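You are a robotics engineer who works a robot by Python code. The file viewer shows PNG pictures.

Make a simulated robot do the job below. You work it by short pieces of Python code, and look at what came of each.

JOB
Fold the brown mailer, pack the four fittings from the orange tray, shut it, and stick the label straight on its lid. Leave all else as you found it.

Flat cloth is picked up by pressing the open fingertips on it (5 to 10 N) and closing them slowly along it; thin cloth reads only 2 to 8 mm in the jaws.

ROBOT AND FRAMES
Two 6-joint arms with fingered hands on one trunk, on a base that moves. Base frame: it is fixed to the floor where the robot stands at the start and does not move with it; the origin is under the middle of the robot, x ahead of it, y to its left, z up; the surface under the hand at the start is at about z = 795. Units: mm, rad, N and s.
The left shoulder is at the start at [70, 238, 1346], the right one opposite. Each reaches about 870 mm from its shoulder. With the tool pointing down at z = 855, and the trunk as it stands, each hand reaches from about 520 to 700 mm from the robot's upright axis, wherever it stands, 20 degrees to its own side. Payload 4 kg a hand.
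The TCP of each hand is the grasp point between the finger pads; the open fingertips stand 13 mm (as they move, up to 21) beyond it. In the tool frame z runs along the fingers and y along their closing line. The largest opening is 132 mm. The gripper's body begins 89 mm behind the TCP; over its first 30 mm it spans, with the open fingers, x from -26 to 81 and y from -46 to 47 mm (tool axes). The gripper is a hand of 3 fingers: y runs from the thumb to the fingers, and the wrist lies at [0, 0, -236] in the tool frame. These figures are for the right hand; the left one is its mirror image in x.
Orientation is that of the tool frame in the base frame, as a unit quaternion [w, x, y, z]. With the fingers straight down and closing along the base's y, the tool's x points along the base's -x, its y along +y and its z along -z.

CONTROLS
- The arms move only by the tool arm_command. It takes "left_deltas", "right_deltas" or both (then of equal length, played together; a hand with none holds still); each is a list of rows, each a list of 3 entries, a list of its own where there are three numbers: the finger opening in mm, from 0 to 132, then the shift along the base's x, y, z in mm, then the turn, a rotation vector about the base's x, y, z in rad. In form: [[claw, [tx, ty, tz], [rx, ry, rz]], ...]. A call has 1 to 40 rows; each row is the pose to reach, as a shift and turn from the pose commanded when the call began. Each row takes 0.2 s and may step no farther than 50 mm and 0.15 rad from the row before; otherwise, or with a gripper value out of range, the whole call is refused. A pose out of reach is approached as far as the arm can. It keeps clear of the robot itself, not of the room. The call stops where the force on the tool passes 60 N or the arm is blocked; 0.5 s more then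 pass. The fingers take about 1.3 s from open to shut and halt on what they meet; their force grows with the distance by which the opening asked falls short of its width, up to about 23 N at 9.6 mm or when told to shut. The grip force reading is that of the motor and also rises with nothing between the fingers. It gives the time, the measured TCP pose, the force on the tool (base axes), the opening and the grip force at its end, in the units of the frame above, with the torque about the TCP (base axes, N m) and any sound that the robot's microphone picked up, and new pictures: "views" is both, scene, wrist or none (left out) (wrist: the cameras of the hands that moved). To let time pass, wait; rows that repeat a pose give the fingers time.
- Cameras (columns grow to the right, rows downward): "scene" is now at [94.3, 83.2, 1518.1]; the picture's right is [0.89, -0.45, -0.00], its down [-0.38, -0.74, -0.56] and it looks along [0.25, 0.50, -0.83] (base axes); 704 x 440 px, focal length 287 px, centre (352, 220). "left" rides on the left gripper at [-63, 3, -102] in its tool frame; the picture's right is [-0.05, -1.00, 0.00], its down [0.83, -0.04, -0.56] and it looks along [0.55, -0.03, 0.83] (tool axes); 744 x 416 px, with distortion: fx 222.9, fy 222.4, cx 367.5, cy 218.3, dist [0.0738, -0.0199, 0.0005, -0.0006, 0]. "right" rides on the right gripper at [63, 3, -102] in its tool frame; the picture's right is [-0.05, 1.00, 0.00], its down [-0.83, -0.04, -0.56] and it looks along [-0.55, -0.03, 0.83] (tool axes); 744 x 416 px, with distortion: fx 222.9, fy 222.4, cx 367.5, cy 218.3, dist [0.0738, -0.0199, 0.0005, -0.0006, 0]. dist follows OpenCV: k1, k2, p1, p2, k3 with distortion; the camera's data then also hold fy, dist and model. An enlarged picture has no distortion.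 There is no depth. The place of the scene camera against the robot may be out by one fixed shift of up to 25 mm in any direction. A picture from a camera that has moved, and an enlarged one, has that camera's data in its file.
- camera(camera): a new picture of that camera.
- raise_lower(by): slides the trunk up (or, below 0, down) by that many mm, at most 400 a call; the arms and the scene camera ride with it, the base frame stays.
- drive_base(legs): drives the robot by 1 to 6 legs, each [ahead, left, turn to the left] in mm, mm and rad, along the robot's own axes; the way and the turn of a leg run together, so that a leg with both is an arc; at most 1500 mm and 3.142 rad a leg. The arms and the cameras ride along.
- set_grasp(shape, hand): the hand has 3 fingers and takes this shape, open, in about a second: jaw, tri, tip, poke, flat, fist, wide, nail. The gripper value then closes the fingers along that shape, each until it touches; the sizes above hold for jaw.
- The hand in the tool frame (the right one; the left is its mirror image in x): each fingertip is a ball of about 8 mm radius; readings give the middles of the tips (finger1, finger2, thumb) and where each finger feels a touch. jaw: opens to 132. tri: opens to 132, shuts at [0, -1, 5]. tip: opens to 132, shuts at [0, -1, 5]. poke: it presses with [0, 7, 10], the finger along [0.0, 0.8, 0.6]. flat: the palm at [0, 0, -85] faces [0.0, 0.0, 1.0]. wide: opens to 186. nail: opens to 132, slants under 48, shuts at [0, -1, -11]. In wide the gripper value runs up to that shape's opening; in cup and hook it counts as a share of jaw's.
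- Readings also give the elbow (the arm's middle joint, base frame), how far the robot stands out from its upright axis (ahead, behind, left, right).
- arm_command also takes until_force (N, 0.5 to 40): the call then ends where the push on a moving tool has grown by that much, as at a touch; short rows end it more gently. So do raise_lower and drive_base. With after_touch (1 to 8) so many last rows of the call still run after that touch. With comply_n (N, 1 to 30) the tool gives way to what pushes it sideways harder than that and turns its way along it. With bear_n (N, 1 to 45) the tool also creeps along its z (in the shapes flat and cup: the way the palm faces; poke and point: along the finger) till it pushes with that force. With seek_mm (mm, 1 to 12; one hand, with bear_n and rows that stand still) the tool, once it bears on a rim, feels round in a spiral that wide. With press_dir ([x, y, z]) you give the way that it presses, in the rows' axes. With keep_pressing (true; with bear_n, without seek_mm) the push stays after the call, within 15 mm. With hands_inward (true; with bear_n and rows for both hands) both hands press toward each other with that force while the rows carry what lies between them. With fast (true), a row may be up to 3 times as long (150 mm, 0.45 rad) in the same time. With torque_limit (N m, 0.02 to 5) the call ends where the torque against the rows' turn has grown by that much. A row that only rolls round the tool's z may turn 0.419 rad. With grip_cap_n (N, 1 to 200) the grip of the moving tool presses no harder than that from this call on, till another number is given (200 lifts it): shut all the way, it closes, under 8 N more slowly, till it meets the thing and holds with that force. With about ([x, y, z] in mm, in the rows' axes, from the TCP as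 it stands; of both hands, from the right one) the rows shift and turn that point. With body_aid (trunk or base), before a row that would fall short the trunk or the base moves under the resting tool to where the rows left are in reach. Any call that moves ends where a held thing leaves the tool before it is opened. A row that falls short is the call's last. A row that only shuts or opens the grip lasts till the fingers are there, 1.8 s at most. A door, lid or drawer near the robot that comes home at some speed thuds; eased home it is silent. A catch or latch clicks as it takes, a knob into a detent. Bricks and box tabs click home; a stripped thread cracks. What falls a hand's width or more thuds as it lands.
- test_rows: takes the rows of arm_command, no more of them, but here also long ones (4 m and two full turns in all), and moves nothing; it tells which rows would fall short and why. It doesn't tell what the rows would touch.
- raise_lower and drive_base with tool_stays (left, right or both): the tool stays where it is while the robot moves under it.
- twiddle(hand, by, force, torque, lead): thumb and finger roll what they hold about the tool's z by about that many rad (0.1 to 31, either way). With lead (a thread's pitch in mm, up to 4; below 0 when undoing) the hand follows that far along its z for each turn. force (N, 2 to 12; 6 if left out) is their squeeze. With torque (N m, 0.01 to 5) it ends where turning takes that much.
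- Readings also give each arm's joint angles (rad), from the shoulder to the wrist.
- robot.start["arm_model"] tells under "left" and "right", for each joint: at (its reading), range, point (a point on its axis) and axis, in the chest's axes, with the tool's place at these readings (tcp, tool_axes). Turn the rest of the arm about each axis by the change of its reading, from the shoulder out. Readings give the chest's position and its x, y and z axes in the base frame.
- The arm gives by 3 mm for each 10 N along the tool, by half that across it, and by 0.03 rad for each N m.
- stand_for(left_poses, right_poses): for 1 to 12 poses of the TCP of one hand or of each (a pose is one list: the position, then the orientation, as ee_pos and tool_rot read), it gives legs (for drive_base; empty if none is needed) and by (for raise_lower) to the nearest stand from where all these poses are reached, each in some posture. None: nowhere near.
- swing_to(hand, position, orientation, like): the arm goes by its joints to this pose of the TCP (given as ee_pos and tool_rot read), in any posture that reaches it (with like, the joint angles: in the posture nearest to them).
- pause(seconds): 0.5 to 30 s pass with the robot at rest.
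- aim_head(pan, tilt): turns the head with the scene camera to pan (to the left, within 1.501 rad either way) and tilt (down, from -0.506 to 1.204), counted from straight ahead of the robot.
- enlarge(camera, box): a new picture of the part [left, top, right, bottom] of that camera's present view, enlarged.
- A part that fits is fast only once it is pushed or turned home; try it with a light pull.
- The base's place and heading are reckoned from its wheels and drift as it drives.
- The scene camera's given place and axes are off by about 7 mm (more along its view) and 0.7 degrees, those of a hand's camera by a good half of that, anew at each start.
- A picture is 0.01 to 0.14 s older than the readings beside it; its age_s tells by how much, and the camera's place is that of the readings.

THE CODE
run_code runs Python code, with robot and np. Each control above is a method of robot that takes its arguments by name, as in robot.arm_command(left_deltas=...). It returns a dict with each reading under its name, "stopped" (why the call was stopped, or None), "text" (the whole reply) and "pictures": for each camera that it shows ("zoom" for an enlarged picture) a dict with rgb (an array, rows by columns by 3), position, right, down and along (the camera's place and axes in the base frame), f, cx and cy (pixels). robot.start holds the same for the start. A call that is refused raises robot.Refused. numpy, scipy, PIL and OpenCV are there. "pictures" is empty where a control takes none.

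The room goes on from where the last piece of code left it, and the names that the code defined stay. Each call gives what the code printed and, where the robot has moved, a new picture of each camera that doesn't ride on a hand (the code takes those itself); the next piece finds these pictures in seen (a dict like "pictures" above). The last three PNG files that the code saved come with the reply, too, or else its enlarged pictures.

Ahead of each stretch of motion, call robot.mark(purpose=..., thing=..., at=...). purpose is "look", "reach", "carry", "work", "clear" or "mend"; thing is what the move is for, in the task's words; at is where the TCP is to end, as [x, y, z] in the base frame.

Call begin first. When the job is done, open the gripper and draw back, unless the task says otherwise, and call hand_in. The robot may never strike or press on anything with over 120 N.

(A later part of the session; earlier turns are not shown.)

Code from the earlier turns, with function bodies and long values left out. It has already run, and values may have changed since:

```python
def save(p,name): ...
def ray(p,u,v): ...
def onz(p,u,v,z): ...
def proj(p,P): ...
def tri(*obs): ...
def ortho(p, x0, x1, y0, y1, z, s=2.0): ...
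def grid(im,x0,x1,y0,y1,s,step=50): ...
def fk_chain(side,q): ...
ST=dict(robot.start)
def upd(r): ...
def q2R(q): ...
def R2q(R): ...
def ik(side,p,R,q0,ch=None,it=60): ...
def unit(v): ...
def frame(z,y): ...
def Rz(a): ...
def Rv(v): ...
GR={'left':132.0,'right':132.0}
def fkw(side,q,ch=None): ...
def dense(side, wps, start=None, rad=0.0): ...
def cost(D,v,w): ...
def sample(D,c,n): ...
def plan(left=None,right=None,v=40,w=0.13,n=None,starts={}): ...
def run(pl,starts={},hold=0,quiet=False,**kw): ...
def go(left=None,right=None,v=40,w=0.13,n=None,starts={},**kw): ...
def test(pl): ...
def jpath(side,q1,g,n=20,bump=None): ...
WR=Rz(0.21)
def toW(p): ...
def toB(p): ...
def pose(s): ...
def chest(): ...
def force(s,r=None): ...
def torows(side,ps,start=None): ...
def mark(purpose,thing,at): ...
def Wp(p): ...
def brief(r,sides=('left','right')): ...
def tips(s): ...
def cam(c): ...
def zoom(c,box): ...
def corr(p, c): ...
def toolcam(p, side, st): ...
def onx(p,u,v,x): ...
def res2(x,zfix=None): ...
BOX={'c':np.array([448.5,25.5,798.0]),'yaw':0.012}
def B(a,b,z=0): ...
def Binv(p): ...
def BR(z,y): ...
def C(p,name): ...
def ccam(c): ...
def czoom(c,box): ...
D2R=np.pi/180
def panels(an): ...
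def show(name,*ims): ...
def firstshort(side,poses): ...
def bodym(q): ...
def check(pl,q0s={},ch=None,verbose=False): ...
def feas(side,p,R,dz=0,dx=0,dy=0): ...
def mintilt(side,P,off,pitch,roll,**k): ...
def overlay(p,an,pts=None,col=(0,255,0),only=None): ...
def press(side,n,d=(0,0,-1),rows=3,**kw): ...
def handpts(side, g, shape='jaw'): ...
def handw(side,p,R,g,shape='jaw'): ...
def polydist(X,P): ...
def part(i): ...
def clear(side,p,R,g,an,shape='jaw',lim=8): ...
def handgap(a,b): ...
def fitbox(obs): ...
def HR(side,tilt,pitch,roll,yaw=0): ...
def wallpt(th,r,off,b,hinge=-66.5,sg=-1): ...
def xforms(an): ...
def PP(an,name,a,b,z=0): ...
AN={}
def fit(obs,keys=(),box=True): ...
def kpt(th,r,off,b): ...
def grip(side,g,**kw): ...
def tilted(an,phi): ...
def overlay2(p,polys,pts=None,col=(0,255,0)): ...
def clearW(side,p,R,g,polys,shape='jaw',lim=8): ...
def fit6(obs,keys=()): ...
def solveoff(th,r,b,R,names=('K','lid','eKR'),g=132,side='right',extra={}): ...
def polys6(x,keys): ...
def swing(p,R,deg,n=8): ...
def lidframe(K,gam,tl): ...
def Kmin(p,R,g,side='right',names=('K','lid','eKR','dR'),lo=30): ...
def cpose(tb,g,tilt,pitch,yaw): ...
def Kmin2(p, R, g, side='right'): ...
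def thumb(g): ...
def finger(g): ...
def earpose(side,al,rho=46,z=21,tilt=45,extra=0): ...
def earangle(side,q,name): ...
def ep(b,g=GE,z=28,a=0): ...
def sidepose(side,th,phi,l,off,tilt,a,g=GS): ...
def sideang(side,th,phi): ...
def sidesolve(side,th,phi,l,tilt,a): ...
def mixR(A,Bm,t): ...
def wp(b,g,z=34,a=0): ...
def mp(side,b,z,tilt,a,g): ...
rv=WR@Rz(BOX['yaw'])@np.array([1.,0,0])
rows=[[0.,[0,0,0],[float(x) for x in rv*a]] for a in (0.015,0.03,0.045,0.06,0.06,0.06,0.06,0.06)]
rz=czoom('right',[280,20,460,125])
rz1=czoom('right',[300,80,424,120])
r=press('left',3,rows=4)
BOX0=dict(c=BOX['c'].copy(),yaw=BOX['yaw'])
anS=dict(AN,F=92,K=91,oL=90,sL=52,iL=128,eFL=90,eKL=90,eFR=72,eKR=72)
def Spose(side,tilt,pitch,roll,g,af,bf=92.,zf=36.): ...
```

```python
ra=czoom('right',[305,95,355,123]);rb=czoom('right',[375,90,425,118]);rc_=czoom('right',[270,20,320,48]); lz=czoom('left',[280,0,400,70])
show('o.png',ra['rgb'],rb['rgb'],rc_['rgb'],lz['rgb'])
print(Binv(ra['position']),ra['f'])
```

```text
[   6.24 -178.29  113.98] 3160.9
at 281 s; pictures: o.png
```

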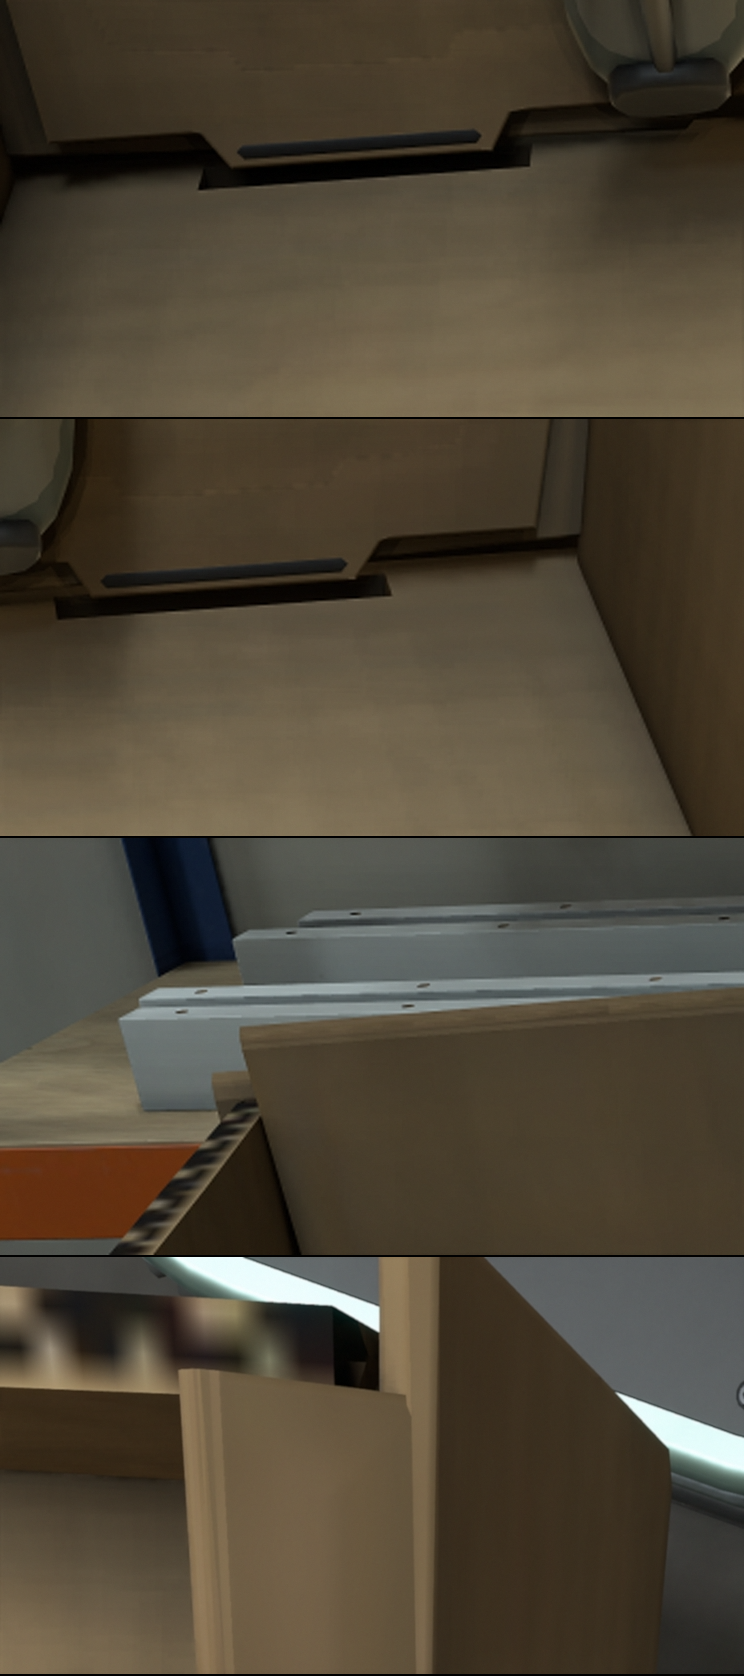

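```python
def ona(p,u,v,a):
    o,d=ray(p,u,v);o=Binv(o);d=Rz(-BOX['yaw'])@d;return o+d*(a-o[0])/d[0]
def onb(p,u,v,b):
    o,d=ray(p,u,v);o=Binv(o);d=Rz(-BOX['yaw'])@d;return o+d*(b-o[1])/d[1]
def onzb(p,u,v,z):
    o,d=ray(p,u,v);o=Binv(o);d=Rz(-BOX['yaw'])@d;return o+d*(z-o[2])/d[2]
print('left cam',Binv(lz['position']))
for nm,(u,v) in dict(innersil=(181,112),apex=(205,113),stripend=(405,138),outer_in=(380,40),outer_out=(440,40),outerbottom=(668,192)).items():
    print(nm,[onzb(lz,u,v,z).round(1) for z in ((64,68) if 'bottom' not in nm else (0,))])
for nm,(u,v) in dict(slotnearL=(199,189),slotfarL=(205,168),slotnearR=(530,165),slotfarR=(529,145),corner=(12,170)).items(): print(nm,onzb(ra,u,v,1.5).round(1))
for nm,(u,v) in dict(tabL=(233,167),tabR=(495,150),botL=(48,142),botM=(203,133),ear=(20,155)).items(): print(nm,onb(ra,u,v,100).round(1))
print('top',onb(rc_,240,190,101).round(1),onb(rc_,212,236,107).round(1),onb(rc_,250,262,105).round(1))
```

```text
left cam [-58.45 120.96 121.64]
innersil [array([-64.8,  97.8,  64. ]), array([-64.3,  99.4,  68. ])]
apex [array([-64.8,  98.6,  64. ]), array([-64.3, 100.2,  68. ])]
stripend [array([-64.4, 105.3,  64. ]), array([-64. , 106.4,  68. ])]
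outer_in [array([-66.8, 104.5,  64. ]), array([-66.2, 105.6,  68. ])]
outer_out [array([-66.8, 106.4,  64. ]), array([-66.2, 107.4,  68. ])]
outerbottom [array([-69. , 106.1,   0. ])]
slotnearL [-50.4  96.5   1.5]
slotfarL [-50.4 100.6   1.5]
slotnearR [-22.4  96.9   1.5]
slotfarR [-22.7 100.9   1.5]
corner [-67.3 102.9   1.5]
tabL [-47.9 100.    1.7]
tabR [-25.5 100.    1.6]
botL [-63.  100.    4.7]
botM [-49.8 100.    4.6]
ear [-65.6 100.    3.8]
top [-65.9 101.   67.6] [-70.3 107.   64.1] [-67.6 105.   62.8]
at 281 s; pictures: none, as the robot has not moved
```

```python
s=ccam('scene');uv=proj(s,np.array([B(-35,99,2)]))[0];print(uv,Binv(s['position']))
s1=czoom('scene',[int(uv[0])-22,int(uv[1])-16,int(uv[0])+22,int(uv[1])+12])
l=ccam('left');uv=proj(l,np.array([B(-35,99,2)]))[0];print(uv)
l1=czoom('left',[int(uv[0])-80,int(uv[1])-60,int(uv[0])+80,int(uv[1])+60])
show('o.png',s1['rgb'],l1['rgb'])
```

```text
[301.32 293.7 ] [-216.25   11.44  708.49]
[365.64 122.22]
at 281 s; pictures: o.png
```

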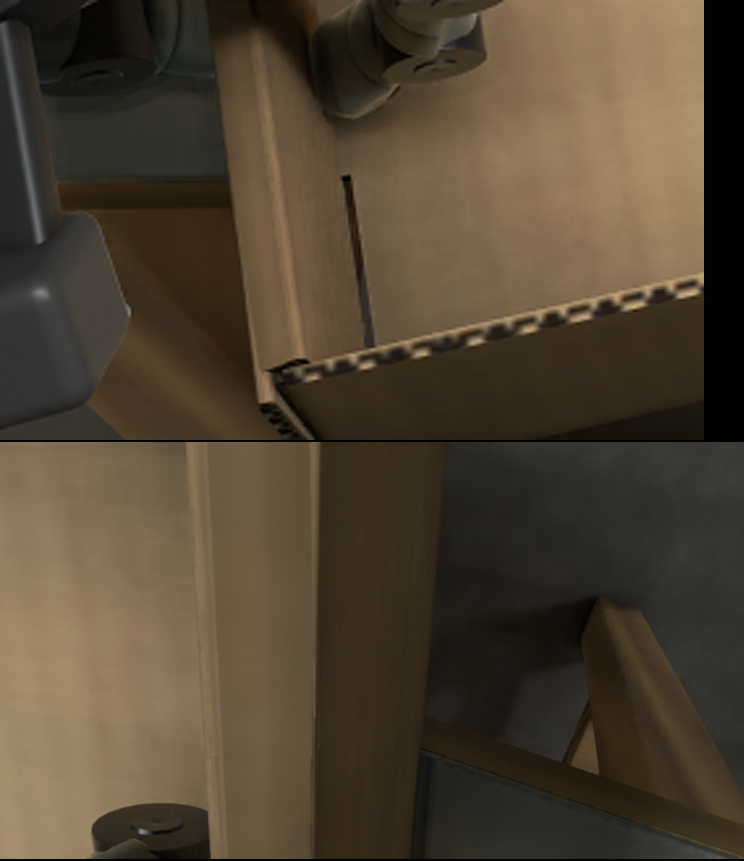

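```python
BOX['c'][:2]=[343,59.5];BOX['yaw']=-0.18
anS=dict(AN,F=92,K=91,oL=90,sL=57,iL=123,eFL=90,eKL=90,eFR=72,eKR=72)
def Lpose(side,tilt,pitch,a,z,th=8.):
    s=1 if side=='left' else -1
    R=HR(side,tilt,pitch,90);g=(th+16)/np.cos(tilt*D2R)-17
    return (B(a,s*104,z)-R@np.array([0,-.5,4.6]),R,g)
def Lgap(side,q,top=66.5):
    s=1 if side=='left' else -1
    S=handpts(side,q[2]);S=np.concatenate([S]+[(S[i:i+1]+S[i+1:i+2])/2 for i in range(35)])
    Xb=Binv(S[:,:3]@q[1].T+q[0]);c=np.c_[np.clip(Xb[:,0],-63,63),np.full(len(Xb),s*101.5),np.full(len(Xb),top)]
    v=Xb-c;d=np.linalg.norm(v,axis=1)-S[:,3]-1.3;i=d.argmin()
    return d[i],c[i,0],v[i]/np.linalg.norm(v[i]),S[i,:3]
for pitch in (30,40,50,58):
  for tilt in (20,28,36,44):
    a=30
    zs=np.arange(60,14,-.5);ds=np.array([Lgap('left',Lpose('left',tilt,pitch,a,z))[0] for z in zs])
    k=np.where((ds[:-1]>0)&(ds[1:]<=0))[0]
    if not len(k): print(pitch,tilt,'none',ds.min().round(1),ds.max().round(1));continue
    z=zs[k[0]];q=Lpose('left',tilt,pitch,a,z);d,ca,n,pt=Lgap('left',q)
    cl=clear('left',*Lpose('left',tilt,pitch,a,z-4),{k:v for k,v in anS.items()},lim=5)
    cl={k:v for k,v in cl.items() if k not in('iL','sL','oL','eFL','eKL')}
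    ok,qq=feas('left',q[0],q[1])
    print(pitch,tilt,'z',z,'ca',round(ca),'n',n.round(2),'pt',pt.round(0),cl,ok,qq.round(2),Binv(q[0]+q[1]@(finger(q[2])+[12,0,0])).round(0))
BOX['c'][:]=BOX0['c'];BOX['yaw']=BOX0['yaw']
```

```text
30 20 z 33.0 ca 4 n [ 0.   -0.03  1.  ] pt [  0.  20. -44.] {} True [-0.39  0.1   0.    2.01  0.54 -1.19 -1.88] [38. 92. 42.]
30 28 z 34.5 ca -3 n [ 0.  -1.   0.1] pt [-12.  33. -29.] {} True [-0.35  0.21  0.    1.94  0.79 -1.18 -1.92] [37. 92. 46.]
30 36 z 49.5 ca 4 n [ 0.   -0.92  0.4 ] pt [-12.  28. -14.] {} True [-0.31  0.31  0.    1.89  1.02 -1.2  -1.97] [36. 92. 63.]
30 44 none -11.3 -0.4
40 20 z 38.5 ca -4 n [ 0.   -0.03  1.  ] pt [  0.  20. -44.] {} True [-0.48  0.13  0.    2.02  0.65 -0.95 -2.01] [37. 92. 49.]
40 28 z 41.0 ca -8 n [ 0.   -0.99  0.12] pt [-12.  33. -29.] {} True [-0.44  0.24  0.    1.95  0.9  -0.97 -2.08] [35. 92. 53.]
40 36 z 54.5 ca 0 n [ 0.   -0.91  0.4 ] pt [-12.  28. -14.] {} True [-0.39  0.34  0.    1.9   1.13 -1.02 -2.16] [34. 92. 69.]
40 44 none -11.4 -1.1
50 20 z 45.0 ca -10 n [ 0.   -0.03  1.  ] pt [  0.  20. -44.] {} True [-0.56  0.14  0.    1.99  0.83 -0.72 -2.22] [35. 92. 57.]
50 28 z 48.5 ca -15 n [ 0.   -0.94  0.33] pt [-12.  34. -32.] {} True [-0.51  0.26  0.    1.93  1.08 -0.77 -2.32] [33. 92. 62.]
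50 36 z 59.5 ca -2 n [ 0.   -0.93  0.38] pt [-12.  28. -14.] {} True [-0.46  0.34  0.    1.88  1.3  -0.86 -2.41] [31. 92. 74.]
50 44 none -11.4 -2.1
58 20 z 50.5 ca -15 n [ 0.   -0.03  1.  ] pt [  0.  20. -44.] {} True [-0.6   0.15  0.    1.95  1.07 -0.57 -2.5 ] [33. 92. 63.]
58 28 z 54.5 ca -17 n [ 0.   -0.96  0.29] pt [-12.  34. -32.] {} True [-0.55  0.26  0.    1.89  1.3  -0.66 -2.6 ] [31. 92. 68.]
58 36 none -10.9 -2.3
58 44 none -11.4 -1.0
at 281 s; pictures: none, as the robot has not moved
```

```python
BOX['c'][:2]=[343,59.5];BOX['yaw']=-0.18
def Lgap(side,q,top=66.5,lo=0,hi=99):
    s=1 if side=='left' else -1
    S=handpts(side,q[2]);S=np.concatenate([S[:54],S[54:]]+[(S[i:i+1]+S[i+1:i+2])/2 for i in range(53) if i%18!=17])
    S=S[(S[:,2]<=-lo)&(S[:,2]>=-hi)]
    Xb=Binv(S[:,:3]@q[1].T+q[0]);c=np.c_[np.clip(Xb[:,0],-63,63),np.full(len(Xb),s*101.5),np.full(len(Xb),top)]
    v=Xb-c;d=np.linalg.norm(v,axis=1)-S[:,3]-1.3;i=d.argmin()
    return d[i],c[i,0],v[i]/np.linalg.norm(v[i]),S[i,:3]
for pitch in (35,42,50,58):
  for tilt in (12,16,20,24):
    a=32
    zs=np.arange(55,17,-.5);ds=np.array([Lgap('left',Lpose('left',tilt,pitch,a,z),lo=45,hi=140)[0] for z in zs])
    k=np.where((ds[:-1]>0)&(ds[1:]<=0))[0]
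    if not len(k): print(pitch,tilt,'none',ds.min().round(1),ds.max().round(1));continue
    z=zs[k[0]];q=Lpose('left',tilt,pitch,a,z);d,ca,n,pt=Lgap('left',q,lo=45,hi=140)
    cl=clear('left',*Lpose('left',tilt,pitch,a,z-4),anS,lim=5)
    cl={k:v for k,v in cl.items() if k not in('iL','sL','oL','eFL','eKL')}
    ok,qq=feas('left',q[0],q[1])
    print(pitch,tilt,'z',z,'ca',round(ca),'n',n.round(2),'pt',pt.round(0),cl,ok,qq.round(2),Binv(q[0]+q[1]@(finger(q[2])+[12,0,0])).round(0))
BOX['c'][:]=BOX0['c'];BOX['yaw']=BOX0['yaw']
rc=ccam('right');s1=czoom('scene',[235,225,335,320]);show('o.png',s1['rgb'])
```

```text
35 12 none 3.3 24.1
35 16 z 19.0 ca -22 n [ 0.   -0.74  0.67] pt [-12.  33. -66.] {'base': (1.8, 'f2tip')} True [-0.44  0.04  0.    1.99  0.47 -1.02 -1.95] [40. 92. 28.]
35 20 z 25.5 ca -17 n [ 0.   -0.75  0.66] pt [-12.  35. -56.] {} True [-0.43  0.11  0.    1.98  0.59 -1.05 -1.96] [40. 92. 36.]
35 24 z 29.5 ca -15 n [ 0.   -0.64  0.77] pt [-12.  36. -51.] {} True [-0.41  0.17  0.    1.96  0.72 -1.06 -1.98] [39. 92. 40.]
42 12 z 18.5 ca -34 n [ 0.   -0.82  0.57] pt [-12.  31. -77.] {'base': (-0.8, 'f2tip'), 'table': (2.4, 'f2tip')} True [-0.52 -0.02  0.    1.99  0.44 -0.83 -2.04] [39. 92. 28.]
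42 16 z 26.0 ca -29 n [ 0.   -0.74  0.67] pt [-12.  33. -66.] {} True [-0.51  0.06  0.    1.99  0.56 -0.86 -2.04] [39. 92. 36.]
42 20 z 31.5 ca -23 n [ 0.   -0.77  0.64] pt [-12.  35. -56.] {} True [-0.49  0.12  0.    1.99  0.68 -0.89 -2.06] [38. 92. 42.]
42 24 z 36.0 ca -21 n [ 0.   -0.62  0.78] pt [-12.  36. -51.] {} True [-0.47  0.19  0.    1.97  0.81 -0.91 -2.09] [38. 92. 48.]
50 12 z 28.5 ca -42 n [ 0.   -0.81  0.58] pt [-12.  31. -77.] {} True [-0.58  0.    0.    1.98  0.6  -0.64 -2.19] [38. 92. 39.]
50 16 z 35.0 ca -35 n [ 0.   -0.74  0.67] pt [-12.  33. -66.] {} True [-0.57  0.07  0.    1.98  0.71 -0.68 -2.21] [37. 92. 46.]
50 20 z 40.0 ca -29 n [ 0.   -0.75  0.66] pt [-12.  35. -56.] {} True [-0.55  0.14  0.    1.97  0.83 -0.71 -2.24] [37. 92. 52.]
50 24 z 43.5 ca -26 n [ 0.   -0.63  0.77] pt [-12.  36. -51.] {} True [-0.53  0.2   0.    1.95  0.96 -0.74 -2.28] [36. 92. 56.]
58 12 z 39.0 ca -47 n [ 0.   -0.82  0.57] pt [-12.  31. -77.] {'F': (2.6, 'f2prox')} True [-0.62  0.02  0.    1.94  0.86 -0.48 -2.45] [37. 92. 50.]
58 16 z 45.0 ca -40 n [ 0.   -0.73  0.68] pt [-12.  33. -66.] {} True [-0.61  0.08  0.    1.95  0.96 -0.53 -2.47] [36. 92. 57.]
58 20 z 49.0 ca -37 n [ 0.   -0.54  0.84] pt [-12.  34. -61.] {} True [-0.59  0.15  0.    1.94  1.07 -0.57 -2.5 ] [35. 92. 61.]
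58 24 z 52.0 ca -30 n [ 0.   -0.63  0.78] pt [-12.  36. -51.] {} True [-0.57  0.2   0.    1.92  1.18 -0.61 -2.55] [34. 92. 65.]
at 281 s; pictures: o.png
```

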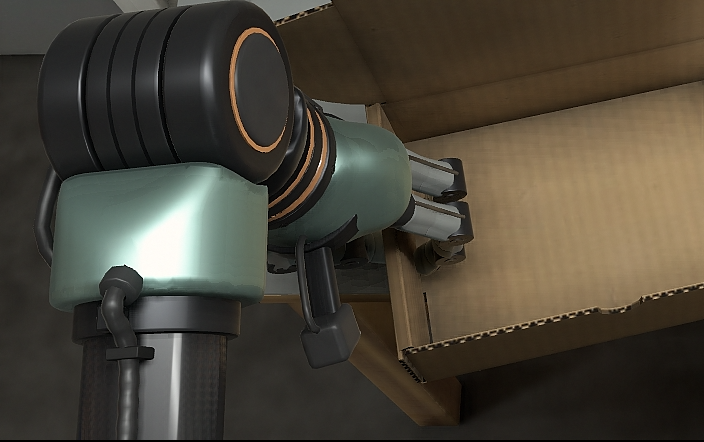

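```python
def boxmove(c1,yaw1,sides=('left','right'),n=8,dz=0):
    c0=BOX['c'].copy();y0=BOX['yaw'];out={}
    for s in sides:
        p,R=pose(s);ps=[]
        for f in np.linspace(0,1,n+1)[1:]:
            c=c0+(np.r_[c1,c0[2]]-c0)*f;Q=Rz((yaw1-y0)*f)
            ps.append((c+Q@(p-c0)+[0,0,dz*f],Q@R,GR[s]))
        out[s]=ps
    return out
c1=np.array([343,60.5]);y1=-0.18
pl=boxmove(c1,y1,n=8)
ok=check(pl);test(pl)
if ok:
    mark('carry','brown mailer',pl['left'][-1][0])
    r=run(pl)
    BOX['c'][:2]=c1;BOX['yaw']=y1
    AN.update(anS)
    zz=czoom('scene',[235,175,455,335]);rc=ccam('right')
    show('o.png',overlay(zz,AN),overlay(rc,AN))
    print(Binv(tips('left')),Binv(tips('right')))
```

```text
left 8 rows; err 0.0 margins [0.87 0.27 0.52 2.79 0.25 1.25] body 0.027 jump 0.05 q_end [-0.13 -0.11  0.    1.86  0.07 -1.76 -1.75]
right 8 rows; err 0.0 margins [0.84 0.45 1.   1.43 0.36 2.61] body 0.204 jump 0.07 q_end [-0.31  0.05  0.    1.51  1.44 -1.3  -0.32]
every row is in reach
left fingertips at the last pose, as now bent (base frame): [[321.0, 633.0, 811.0], [345.0, 633.0, 811.0], [332.0, 654.0, 812.0]]
right fingertips at the last pose, as now bent (base frame): [[409.0, 457.0, 838.0], [408.0, 451.0, 815.0], [258.0, 450.0, 826.0]]
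t 282.8 stopped: None
  left [366.  164.5 815. ] F [-2.4  5.6  4.5] M [ 0.01 -0.01 -0.04] w 15.4 gf 23.8
  right [326.8 -34.4 827.4] F [ 0.4 -6.4  1.5] M [-0.02  0.01  0.03] w 130.5 gf 11.6
  > left_touch: [[-10.8, 7.6, 2.6], [12.1, 7.1, 3.4], [0.2, -2.4, 0.0]]
  > right_touch: [[11.4, 66.4, -12.3], [-11.3, 66.0, -6.6], [-0.6, -68.1, -9.7]]
[[ -8.01  93.77  14.9 ]
 [ 16.09  93.37  15.87]
 [  4.13 113.43  15.66]] [[ 75.34 -89.24  40.27]
 [ 73.92 -95.39  16.45]
 [-75.98 -91.99  28.52]]
at 283 s; pictures: scene, o.png
```

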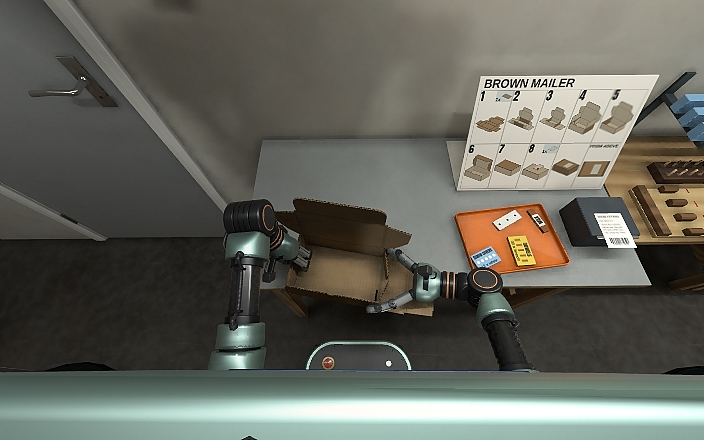

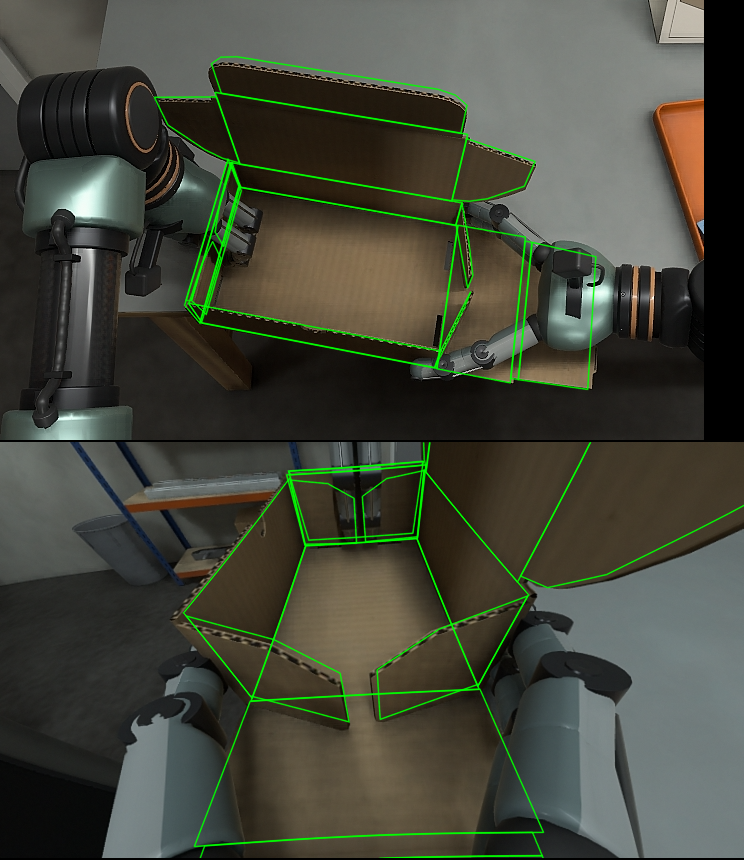

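```python
def Lp(side,tilt,pitch,a,b,z,g):
    s=1 if side=='left' else -1
    R=HR(side,tilt,pitch,90);return (B(a,s*b,z)-R@np.array([0,-.5,4.6]),R,g)
p,R=pose('left')
path=[Lp('left',10,3,5,102,18,24.),Lp('left',9,25,24,101,31,28.),Lp('left',7,55,41,101.5,41,26.)]
GR['left']=14.
pl=plan(left=path,v=14,w=0.13);check(pl)
for q in pl['left']: print(Binv(q[0]).round(0),round(q[2]),{k:v for k,v in clear('left',*q,AN,lim=6).items() if k not in('eFL','eKL')})
q=Lp('left',7,55,41,103.5,29,8.);print(clear('left',*q,AN,lim=6))
```

```text
left 8 rows; err 0.0 margins [0.54 0.26 0.44 2.31 0.34 0.74] body 0.021 jump 0.18 q_end [-0.61 -0.09  0.    1.98  0.55 -0.52 -2.26]
[  7. 102.  24.] 25 {'oL': (5.2, 'thtip')}
[ 13. 102.  28.] 26 {'oL': (5.5, 'thtip')}
[ 18. 101.  32.] 27 {'oL': (5.8, 'thtip')}
[ 23. 101.  36.] 28 {}
[ 27. 101.  38.] 27 {'oL': (5.9, 'thtip')}
[ 30. 101.  40.] 27 {'oL': (5.8, 'thtip')}
[ 34. 101.  42.] 26 {'oL': (3.9, 'cam')}
[ 37. 102.  44.] 26 {'F': (4.8, 'cam'), 'oL': (2.0, 'cam')}
{'F': (5.3, 'cam'), 'eFL': (5.3, 'cam'), 'eKL': (0.7, 'thtip'), 'oL': (-1.3, 'thtip'), 'sL': (0.2, 'body'), 'iL': (0.2, 'body')}
at 283 s; pictures: none, as the robot has not moved
```

```python
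path=[Lp('left',10,1,5,102,16,26.),Lp('left',10,25,23,101,30,28.),Lp('left',9,54,40,101,39,26.)]
GR['left']=22.
mark('work','left side wall of the brown mailer',path[-1][0])
r=go(left=path,v=12,w=0.11)
zz=czoom('scene',[235,200,395,325]);rz=czoom('right',[250,0,490,135])
show('o.png',overlay(zz,AN,only=['base']),overlay(rz,AN,only=['base']))
print(Binv(tips('left')),Binv(tips('right')))
```

```text
left 9 rows; err 0.0 margins [0.56 0.26 0.45 2.28 0.31 0.75] body 0.023 jump 0.16 q_end [-0.6  -0.06  0.    1.97  0.59 -0.56 -2.25]
t 285.8 stopped: None
  left [397.3 149.8 837.4] F [-1.4 -0.5  0.2] M [-0.04  0.03 -0.01] w 25.5 gf 0.0
  right [328.6 -32.7 826.7] F [0.9 0.3 2.6] M [-0.06 -0.03 -0.15] w 130.8 gf 12.0
  > left_touch: [[-14.4, 15.5, 5.8], -, -]
  > right_touch: [[12.0, 65.5, -13.5], [-10.7, 66.6, -5.2], [0.1, -67.7, -9.2]]
[[ 31.94  75.63  29.4 ]
 [ 45.21  76.3   48.19]
 [ 44.44 118.76  34.11]] [[ 77.33 -88.22  39.23]
 [ 76.06 -94.11  16.17]
 [-73.19 -88.92  27.52]]
at 286 s; pictures: scene, o.png
```

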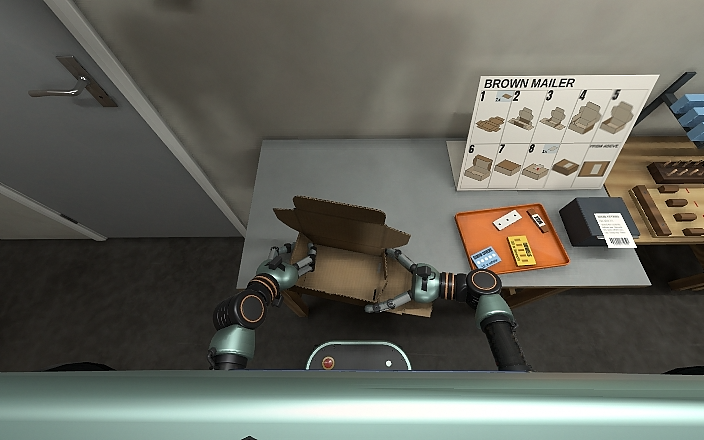

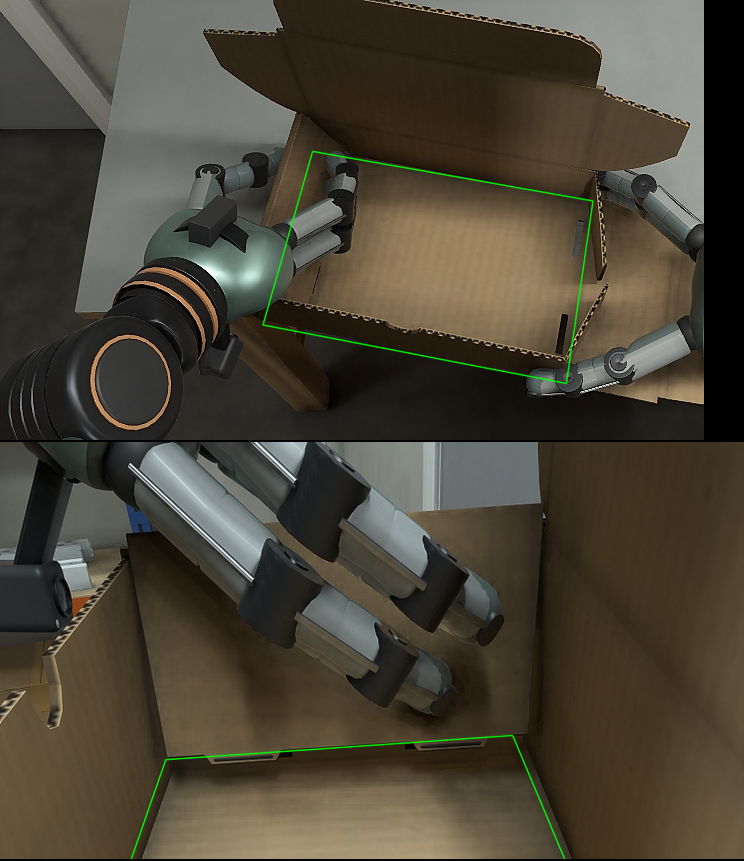

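```python
tq=Lp('left',-2,56,48,102,38,24.)
print(feas('left',tq[0],tq[1],dy=-45),feas('right',*pose('right'),dy=-45))
print(clear('left',*tq,AN,lim=6))
mark('reach','left side wall of the brown mailer',pose('left')[0])
r=upd(robot.drive_base(legs=[[0,-45,0]],tool_stays='both'));brief(r);print(chest()[0])
```

```text
(np.True_, array([-0.61, -0.06,  0.  ,  1.96,  0.3 , -0.4 , -2.  ])) (np.True_, array([-0.3 , -0.07,  0.  ,  1.49,  1.32, -1.29, -0.33]))
{'F': (-3.6, 'cam'), 'K': (1.2, 'f1tip'), 'eFL': (-2.0, 'cam'), 'oL': (-2.7, 'cam'), 'iL': (-0.2, 'cam')}
t 287.5 stopped: None
  left [396.6 150.7 836.5] F [-1.1 -1.   1.1] M [-0.04  0.05  0.02] w 28.0 gf 0.2
  right [326.8 -31.9 826. ] F [-0.3 -1.8  3.4] M [-0.03 -0.01 -0.07] w 130.8 gf 11.9
  > left_touch: [[-13.4, 15.1, 5.7], -, -]
  > right_touch: [[11.7, 66.2, -13.5], [-10.5, 67.7, -5.8], [-0.2, -68.6, -8.8]]
[   1.5   -42.85 1347.2 ]
at 287 s; pictures: scene
```

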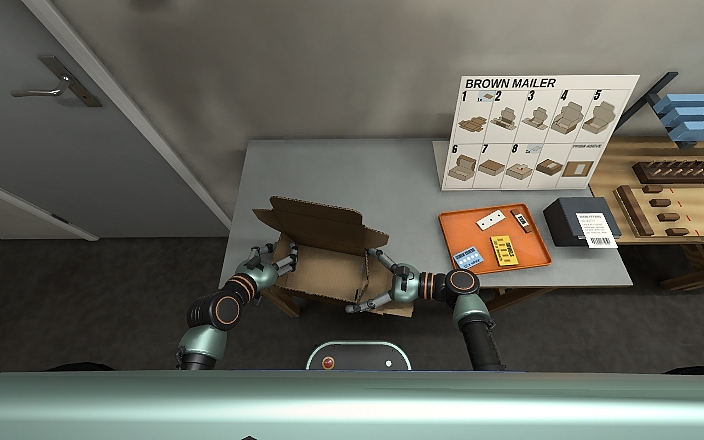

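```python
tq=Lp('left',-2,56,47.5,102.5,38,22.)
mark('work','left side wall of the brown mailer',tq[0])
r=go(left=[tq],v=8,w=0.07)
r=upd(robot.arm_command(left_deltas=[[0.,[0,0,0],[0,0,0]]]*2,grip_cap_n=9));brief(r);GR['left']=0.
zz=czoom('scene',[215,200,375,325]);rz=czoom('right',[250,0,490,135])
show('o.png',overlay(zz,AN,only=['base']),rz['rgb'])
print(Binv(tips('left')),Binv(tips('right')))
```

```text
left 3 rows; err 0.0 margins [0.54 0.35 0.55 2.3  1.53 0.89] body 0.107 jump 0.14 q_end [-0.62 -0.05  0.    1.96  0.3  -0.4  -2.  ]
t 288.5 stopped: None
  left [404.8 152.1 839.5] F [-0.4 -2.6 -0.6] M [-0.04  0.01 -0.01] w 23.5 gf 2.7
  right [327.1 -31.7 826. ] F [ 0.  -0.4  4.4] M [ 0.03  0.03 -0.13] w 130.8 gf 12.0
  > left_touch: [[-13.8, 12.5, 5.5], -, [-0.4, -9.4, 2.9]]
  > right_touch: [[12.5, 66.9, -11.8], [-11.1, 67.6, -6.2], [0.1, -68.3, -9.7]]
t 289.4 stopped: None
  left [405.  152.3 839.5] F [-0.6 -0.7  0.2] M [0.   0.05 0.02] w 21.2 gf 3.9
  right [327.1 -31.5 826. ] F [1.  1.2 4. ] M [-0.03  0.02 -0.1 ] w 130.8 gf 11.6
  > left_mean force: [-0.75, -0.67, -0.38]
  > left_touch: [[-13.0, 11.7, 6.2], -, [-0.1, -9.0, 3.1]]
  > right_mean force: [0.58, 0.26, 3.13]
  > right_touch: [[11.8, 65.6, -12.1], [-10.8, 67.0, -5.7], [0.0, -67.9, -8.9]]
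[[ 42.83  83.67  28.5 ]
 [ 54.79  86.2   48.66]
 [ 46.54 118.32  40.12]] [[ 75.65 -87.1   38.49]
 [ 74.38 -93.04  15.45]
 [-75.57 -87.73  26.31]]
at 289 s; pictures: scene, o.png
```

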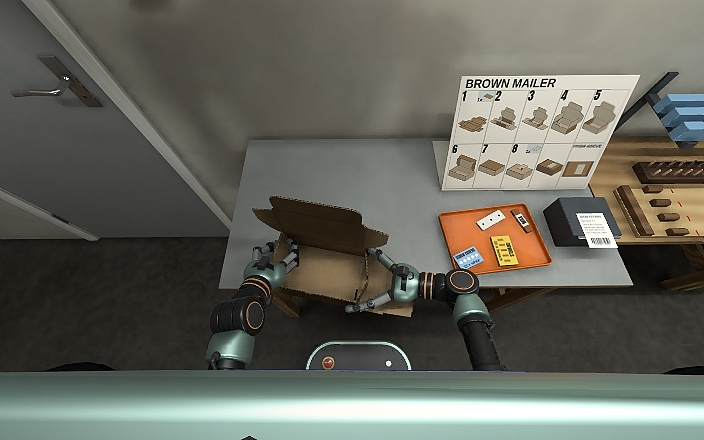

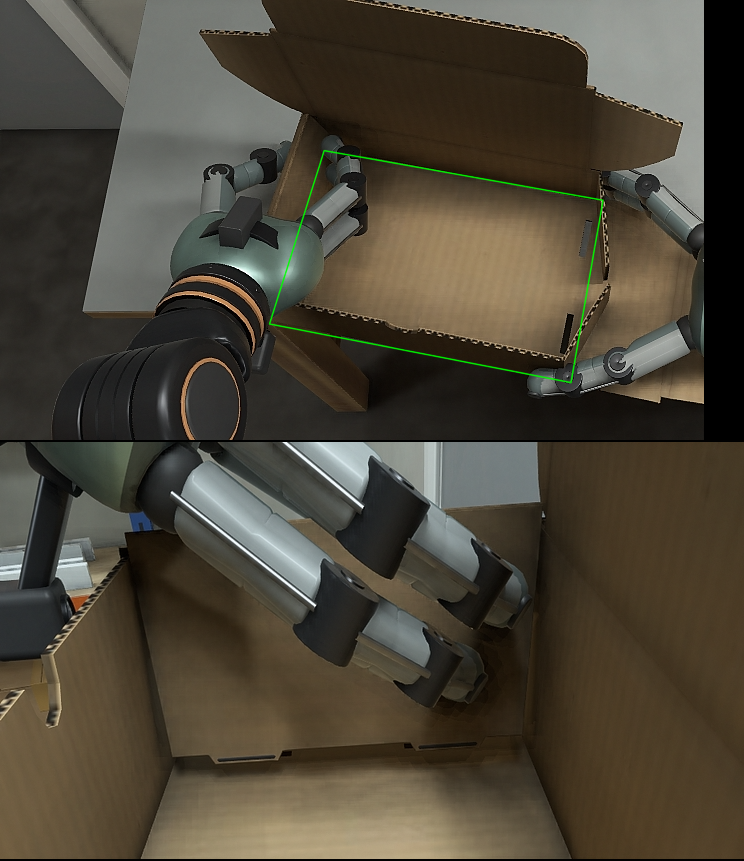

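```python
r=upd(robot.arm_command(left_deltas=[[0.,[0,0,0],[0,0,0]]]*6,grip_cap_n=11));brief(r)
rz=czoom('right',[250,0,490,135]);rb=czoom('right',[300,80,424,120])
show('o.png',rz['rgb'],rb['rgb'])
print(Binv(tips('left')))
```

```text
t 290.7 stopped: None
  left [405.1 152.4 839.5] F [-2.1  0.8  0.1] M [-0.03  0.03  0.02] w 19.4 gf 4.7
  right [327.1 -31.5 826. ] F [ 1.2 -1.1  3.2] M [ 0.01  0.02 -0.12] w 130.8 gf 11.9
  > left_mean force: [-0.93, -0.18, -0.07]
  > left_touch: [[-12.8, 10.5, 6.2], -, [-0.1, -10.2, 3.6]]
  > right_mean force: [0.35, 0.07, 3.47]
  > right_touch: [[12.6, 65.9, -11.9], [-11.0, 67.1, -5.6], [0.8, -68.0, -8.9]]
[[ 42.42  84.56  28.3 ]
 [ 54.41  88.18  49.27]
 [ 46.54 118.42  40.12]]
at 291 s; pictures: scene, o.png
```

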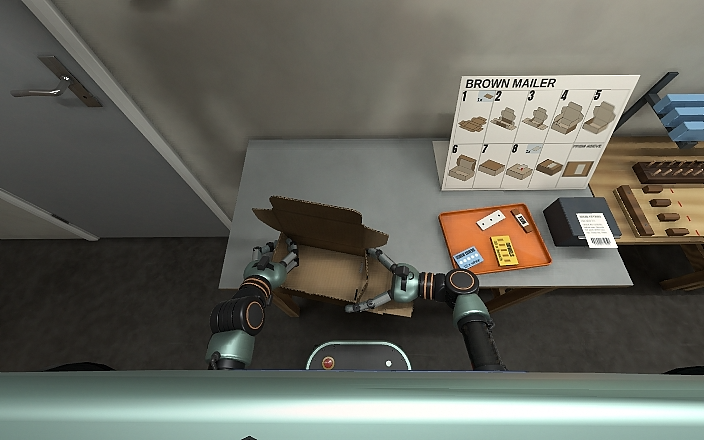

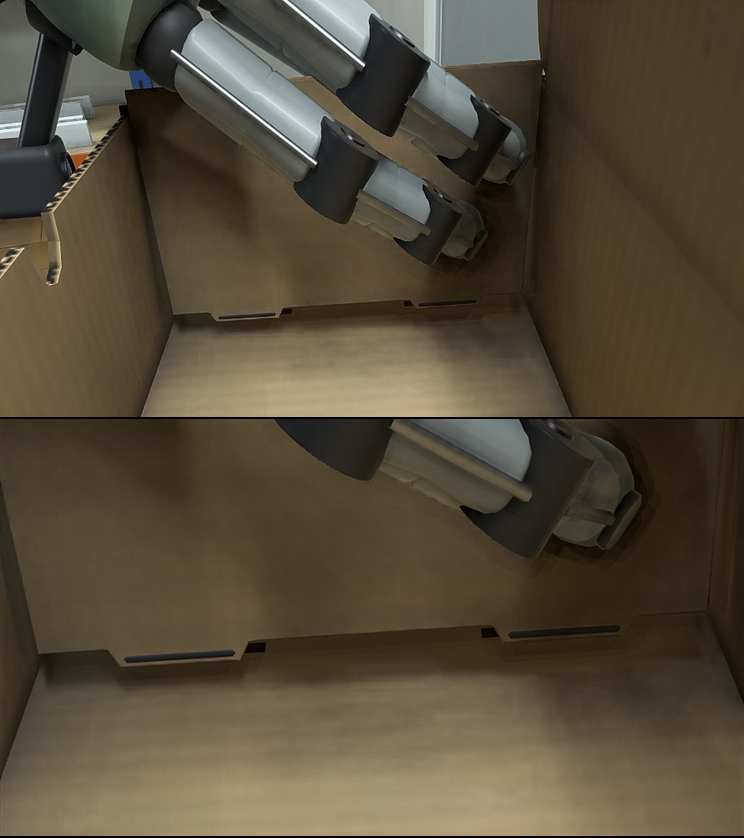

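```python
r=upd(robot.arm_command(left_deltas=[[0.,[0,0,0],[0,0,0]]]*8,grip_cap_n=12));brief(r)
rz=czoom('right',[250,0,490,135]);rb=czoom('right',[300,80,424,120])
show('o.png',rz['rgb'],rb['rgb'])
print(Binv(tips('left')))
```

```text
t 292.4 stopped: None
  left [403.5 152.9 839.9] F [-0.4  0.3 -0.7] M [-0.01 -0.03  0.03] w 15.3 gf 5.0
  right [327.1 -31.6 826. ] F [-0.4 -0.   3.4] M [-0.04  0.03 -0.15] w 130.8 gf 12.3
  > left_mean force: [-0.61, 1.07, -0.15]
  > left_touch: [[-13.4, 8.8, 5.7], -, [-0.6, -9.1, 2.1]]
  > right_mean force: [0.52, -0.33, 3.56]
  > right_touch: [[12.1, 66.0, -13.1], [-10.5, 66.9, -6.0], [0.3, -68.3, -9.0]]
[[ 40.29  87.2   28.57]
 [ 53.62  90.04  50.58]
 [ 45.25 117.59  39.47]]
at 292 s; pictures: scene, o.png
```

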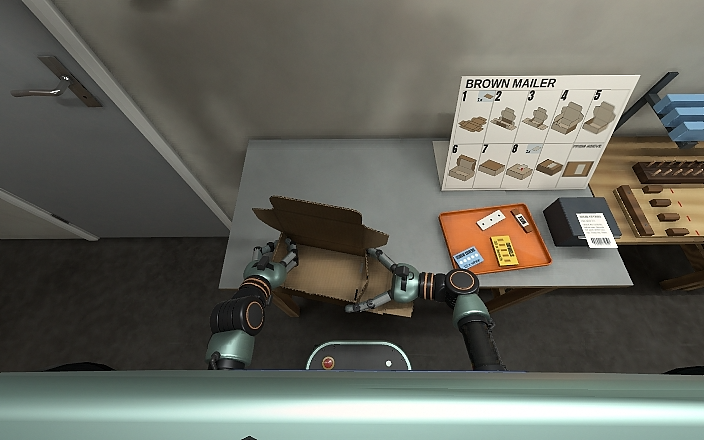

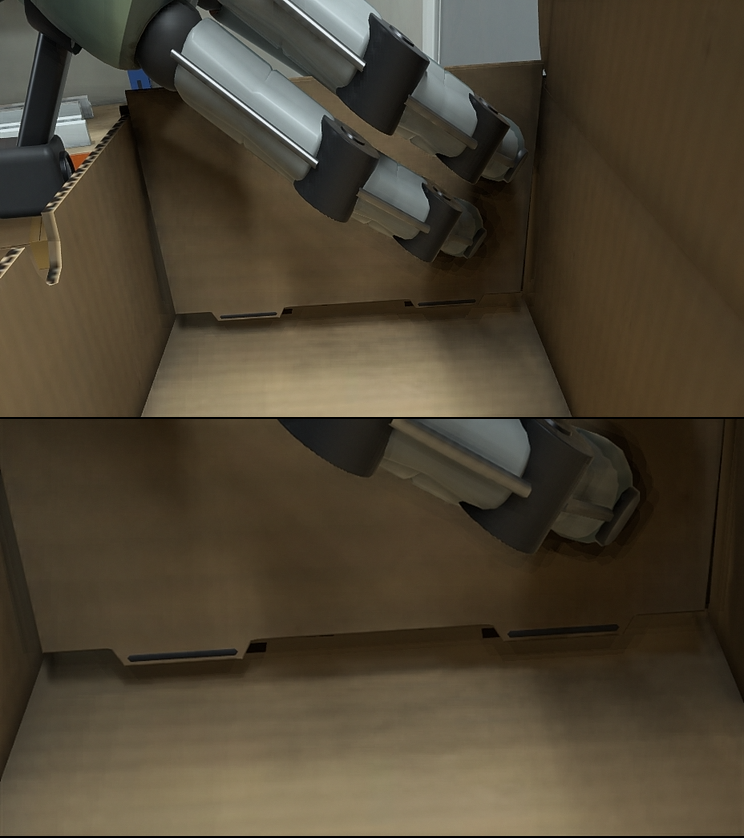

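```python
p,R=pose('left')
Rn=Rv(Rz(BOX['yaw'])@Rv([0,-56*D2R,0])@np.array([1.5*D2R,0,0]))@R@Rv([0,0,-0.06])
print(Binv(p+Rn@[0,0,-127]),Binv(p+R@[0,0,-127]))
r=go(left=[(p+Rz(BOX['yaw'])@[0.5,1.,-3.5],Rn,0.)],n=3,hold=4)
rz=czoom('right',[250,0,490,135]);rb=czoom('right',[300,80,424,120])
show('o.png',rz['rgb'],rb['rgb'])
print(Binv(tips('left')))
```

```text
[-61.73  94.51 113.35] [-61.85  97.83 113.43]
left 3 rows; err 0.0 margins [0.53 0.34 0.54 2.58 1.6  1.05] body 0.095 jump 0.05 q_end [-0.62 -0.06  0.    1.96  0.24 -0.39 -1.9 ]
t 293.9 stopped: None
  left [405.3 154.1 837.2] F [-0.9  1.7  3.2] M [ 0.02 -0.01 -0.06] w 11.2 gf 11.5
  right [327.1 -31.6 826. ] F [0.9 0.5 3.1] M [-0.02  0.01 -0.19] w 130.8 gf 12.4
  > left_mean force: [-0.56, 2.3, 3.97]
  > left_touch: [[-11.2, 4.3, 4.8], [11.7, 4.2, 4.5], [0.1, -7.3, 3.8]]
  > right_mean force: [0.47, -0.03, 3.15]
  > right_touch: [[11.3, 65.5, -13.0], [-10.7, 67.1, -6.5], [-0.3, -67.2, -8.6]]
[[ 43.1   91.84  26.37]
 [ 55.11  93.74  47.48]
 [ 45.51 115.74  37.65]]
at 294 s; pictures: scene, o.png
```

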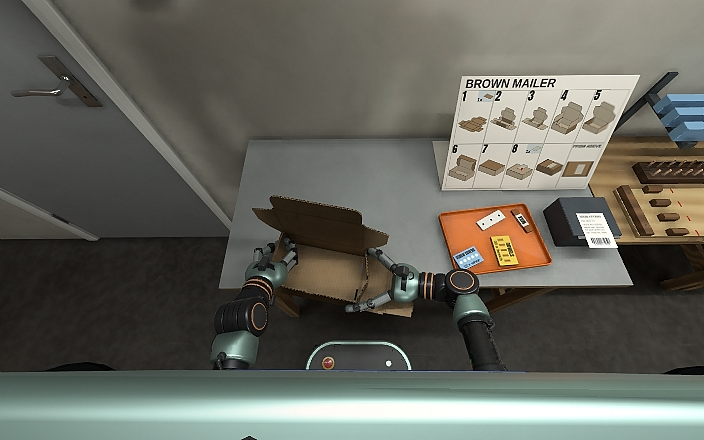

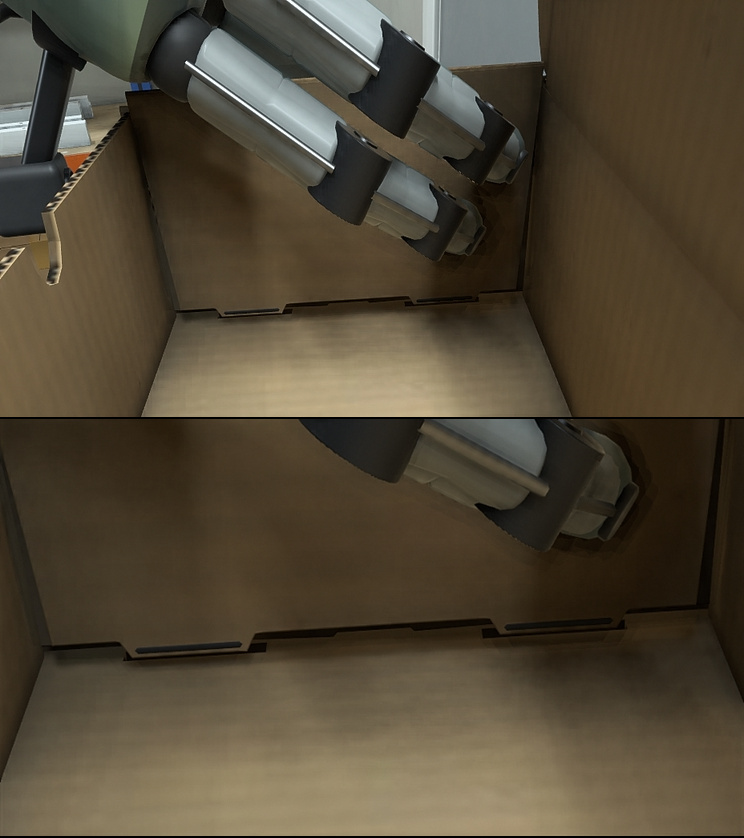

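```python
r=press('left',36,rows=7)
print([ (k,v) for k,v in r.items() if 'sound' in k or 'heard' in k])
rz=czoom('right',[250,0,490,135]);rb=czoom('right',[300,80,424,120])
show('o.png',rz['rgb'],rb['rgb'])
print(Binv(tips('left')))
```

```text
t 295.5 stopped: None
  left [407.4 155.3 817.7] F [-2.1 -2.9 29.5] M [0.45 0.81 0.56] w 11.2 gf 12.3
  right [325.6 -31.9 826.9] F [2.2 1.8 2. ] M [-0.04  0.06 -0.3 ] w 130.8 gf 12.5
  > left_mean force: [-1.23, 0.63, 17.98]
  > left_touch: [[-14.4, 5.7, 9.7], [12.4, 3.8, 4.4], [-0.8, -7.3, 2.2]]
  > right_mean force: [1.73, 1.24, 2.16]
  > right_touch: [[11.8, 65.9, -11.6], [-10.7, 67.6, -5.7], [0.8, -67.8, -8.1]]
[]
[[ 43.29  96.24   8.22]
 [ 57.31  95.56  27.84]
 [ 46.97 117.31  18.22]]
at 296 s; pictures: scene, o.png
```

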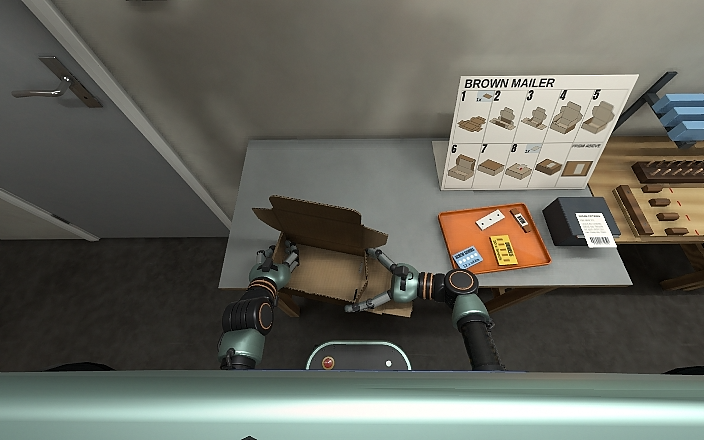

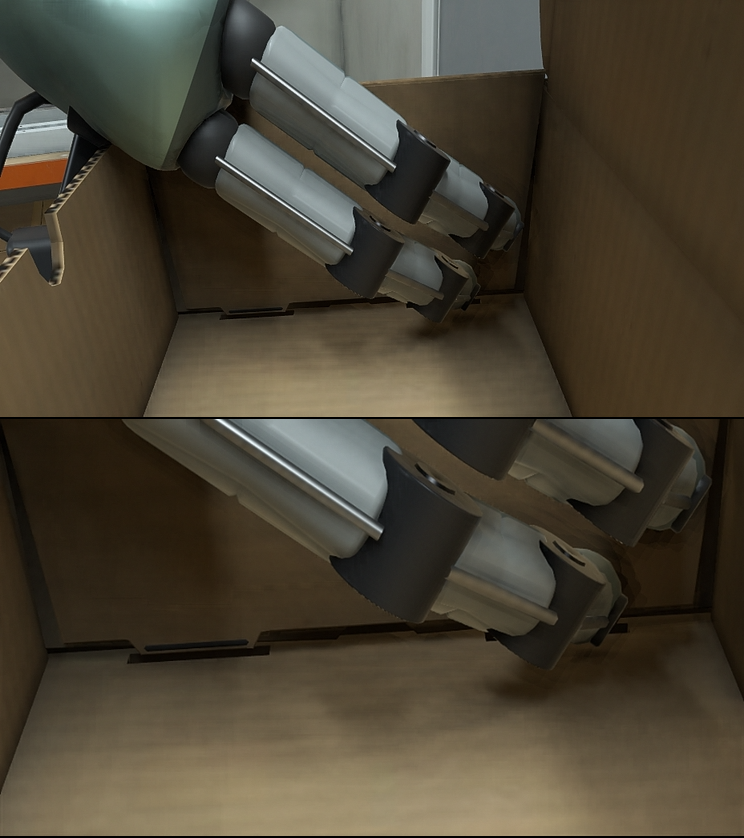

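```python
s1=czoom('scene',[255,235,325,305]);l=ccam('left');ra=czoom('right',[300,90,360,124]);rb=czoom('right',[265,10,365,66]);rd=czoom('right',[390,10,450,110])
show('o.png',s1['rgb'],l['rgb'],ra['rgb'],rb['rgb'],rd['rgb'])
```

```text
at 296 s; pictures: none, as the robot has not moved
```

View o.png

```text
The path o.png is not an absolute path, it should start with `/`. Maybe you meant /o.png?
```

```python
show('o1.png',s1['rgb'],l['rgb']);show('o2.png',ra['rgb'],rb['rgb'],rd['rgb'])
print([x['rgb'].shape for x in (s1,l,ra,rb,rd)])
```

```text
[(440, 704, 3), (416, 744, 3), (417, 744, 3), (417, 744, 3), (417, 744, 3)]
at 296 s; pictures: o1.png, o2.png
```

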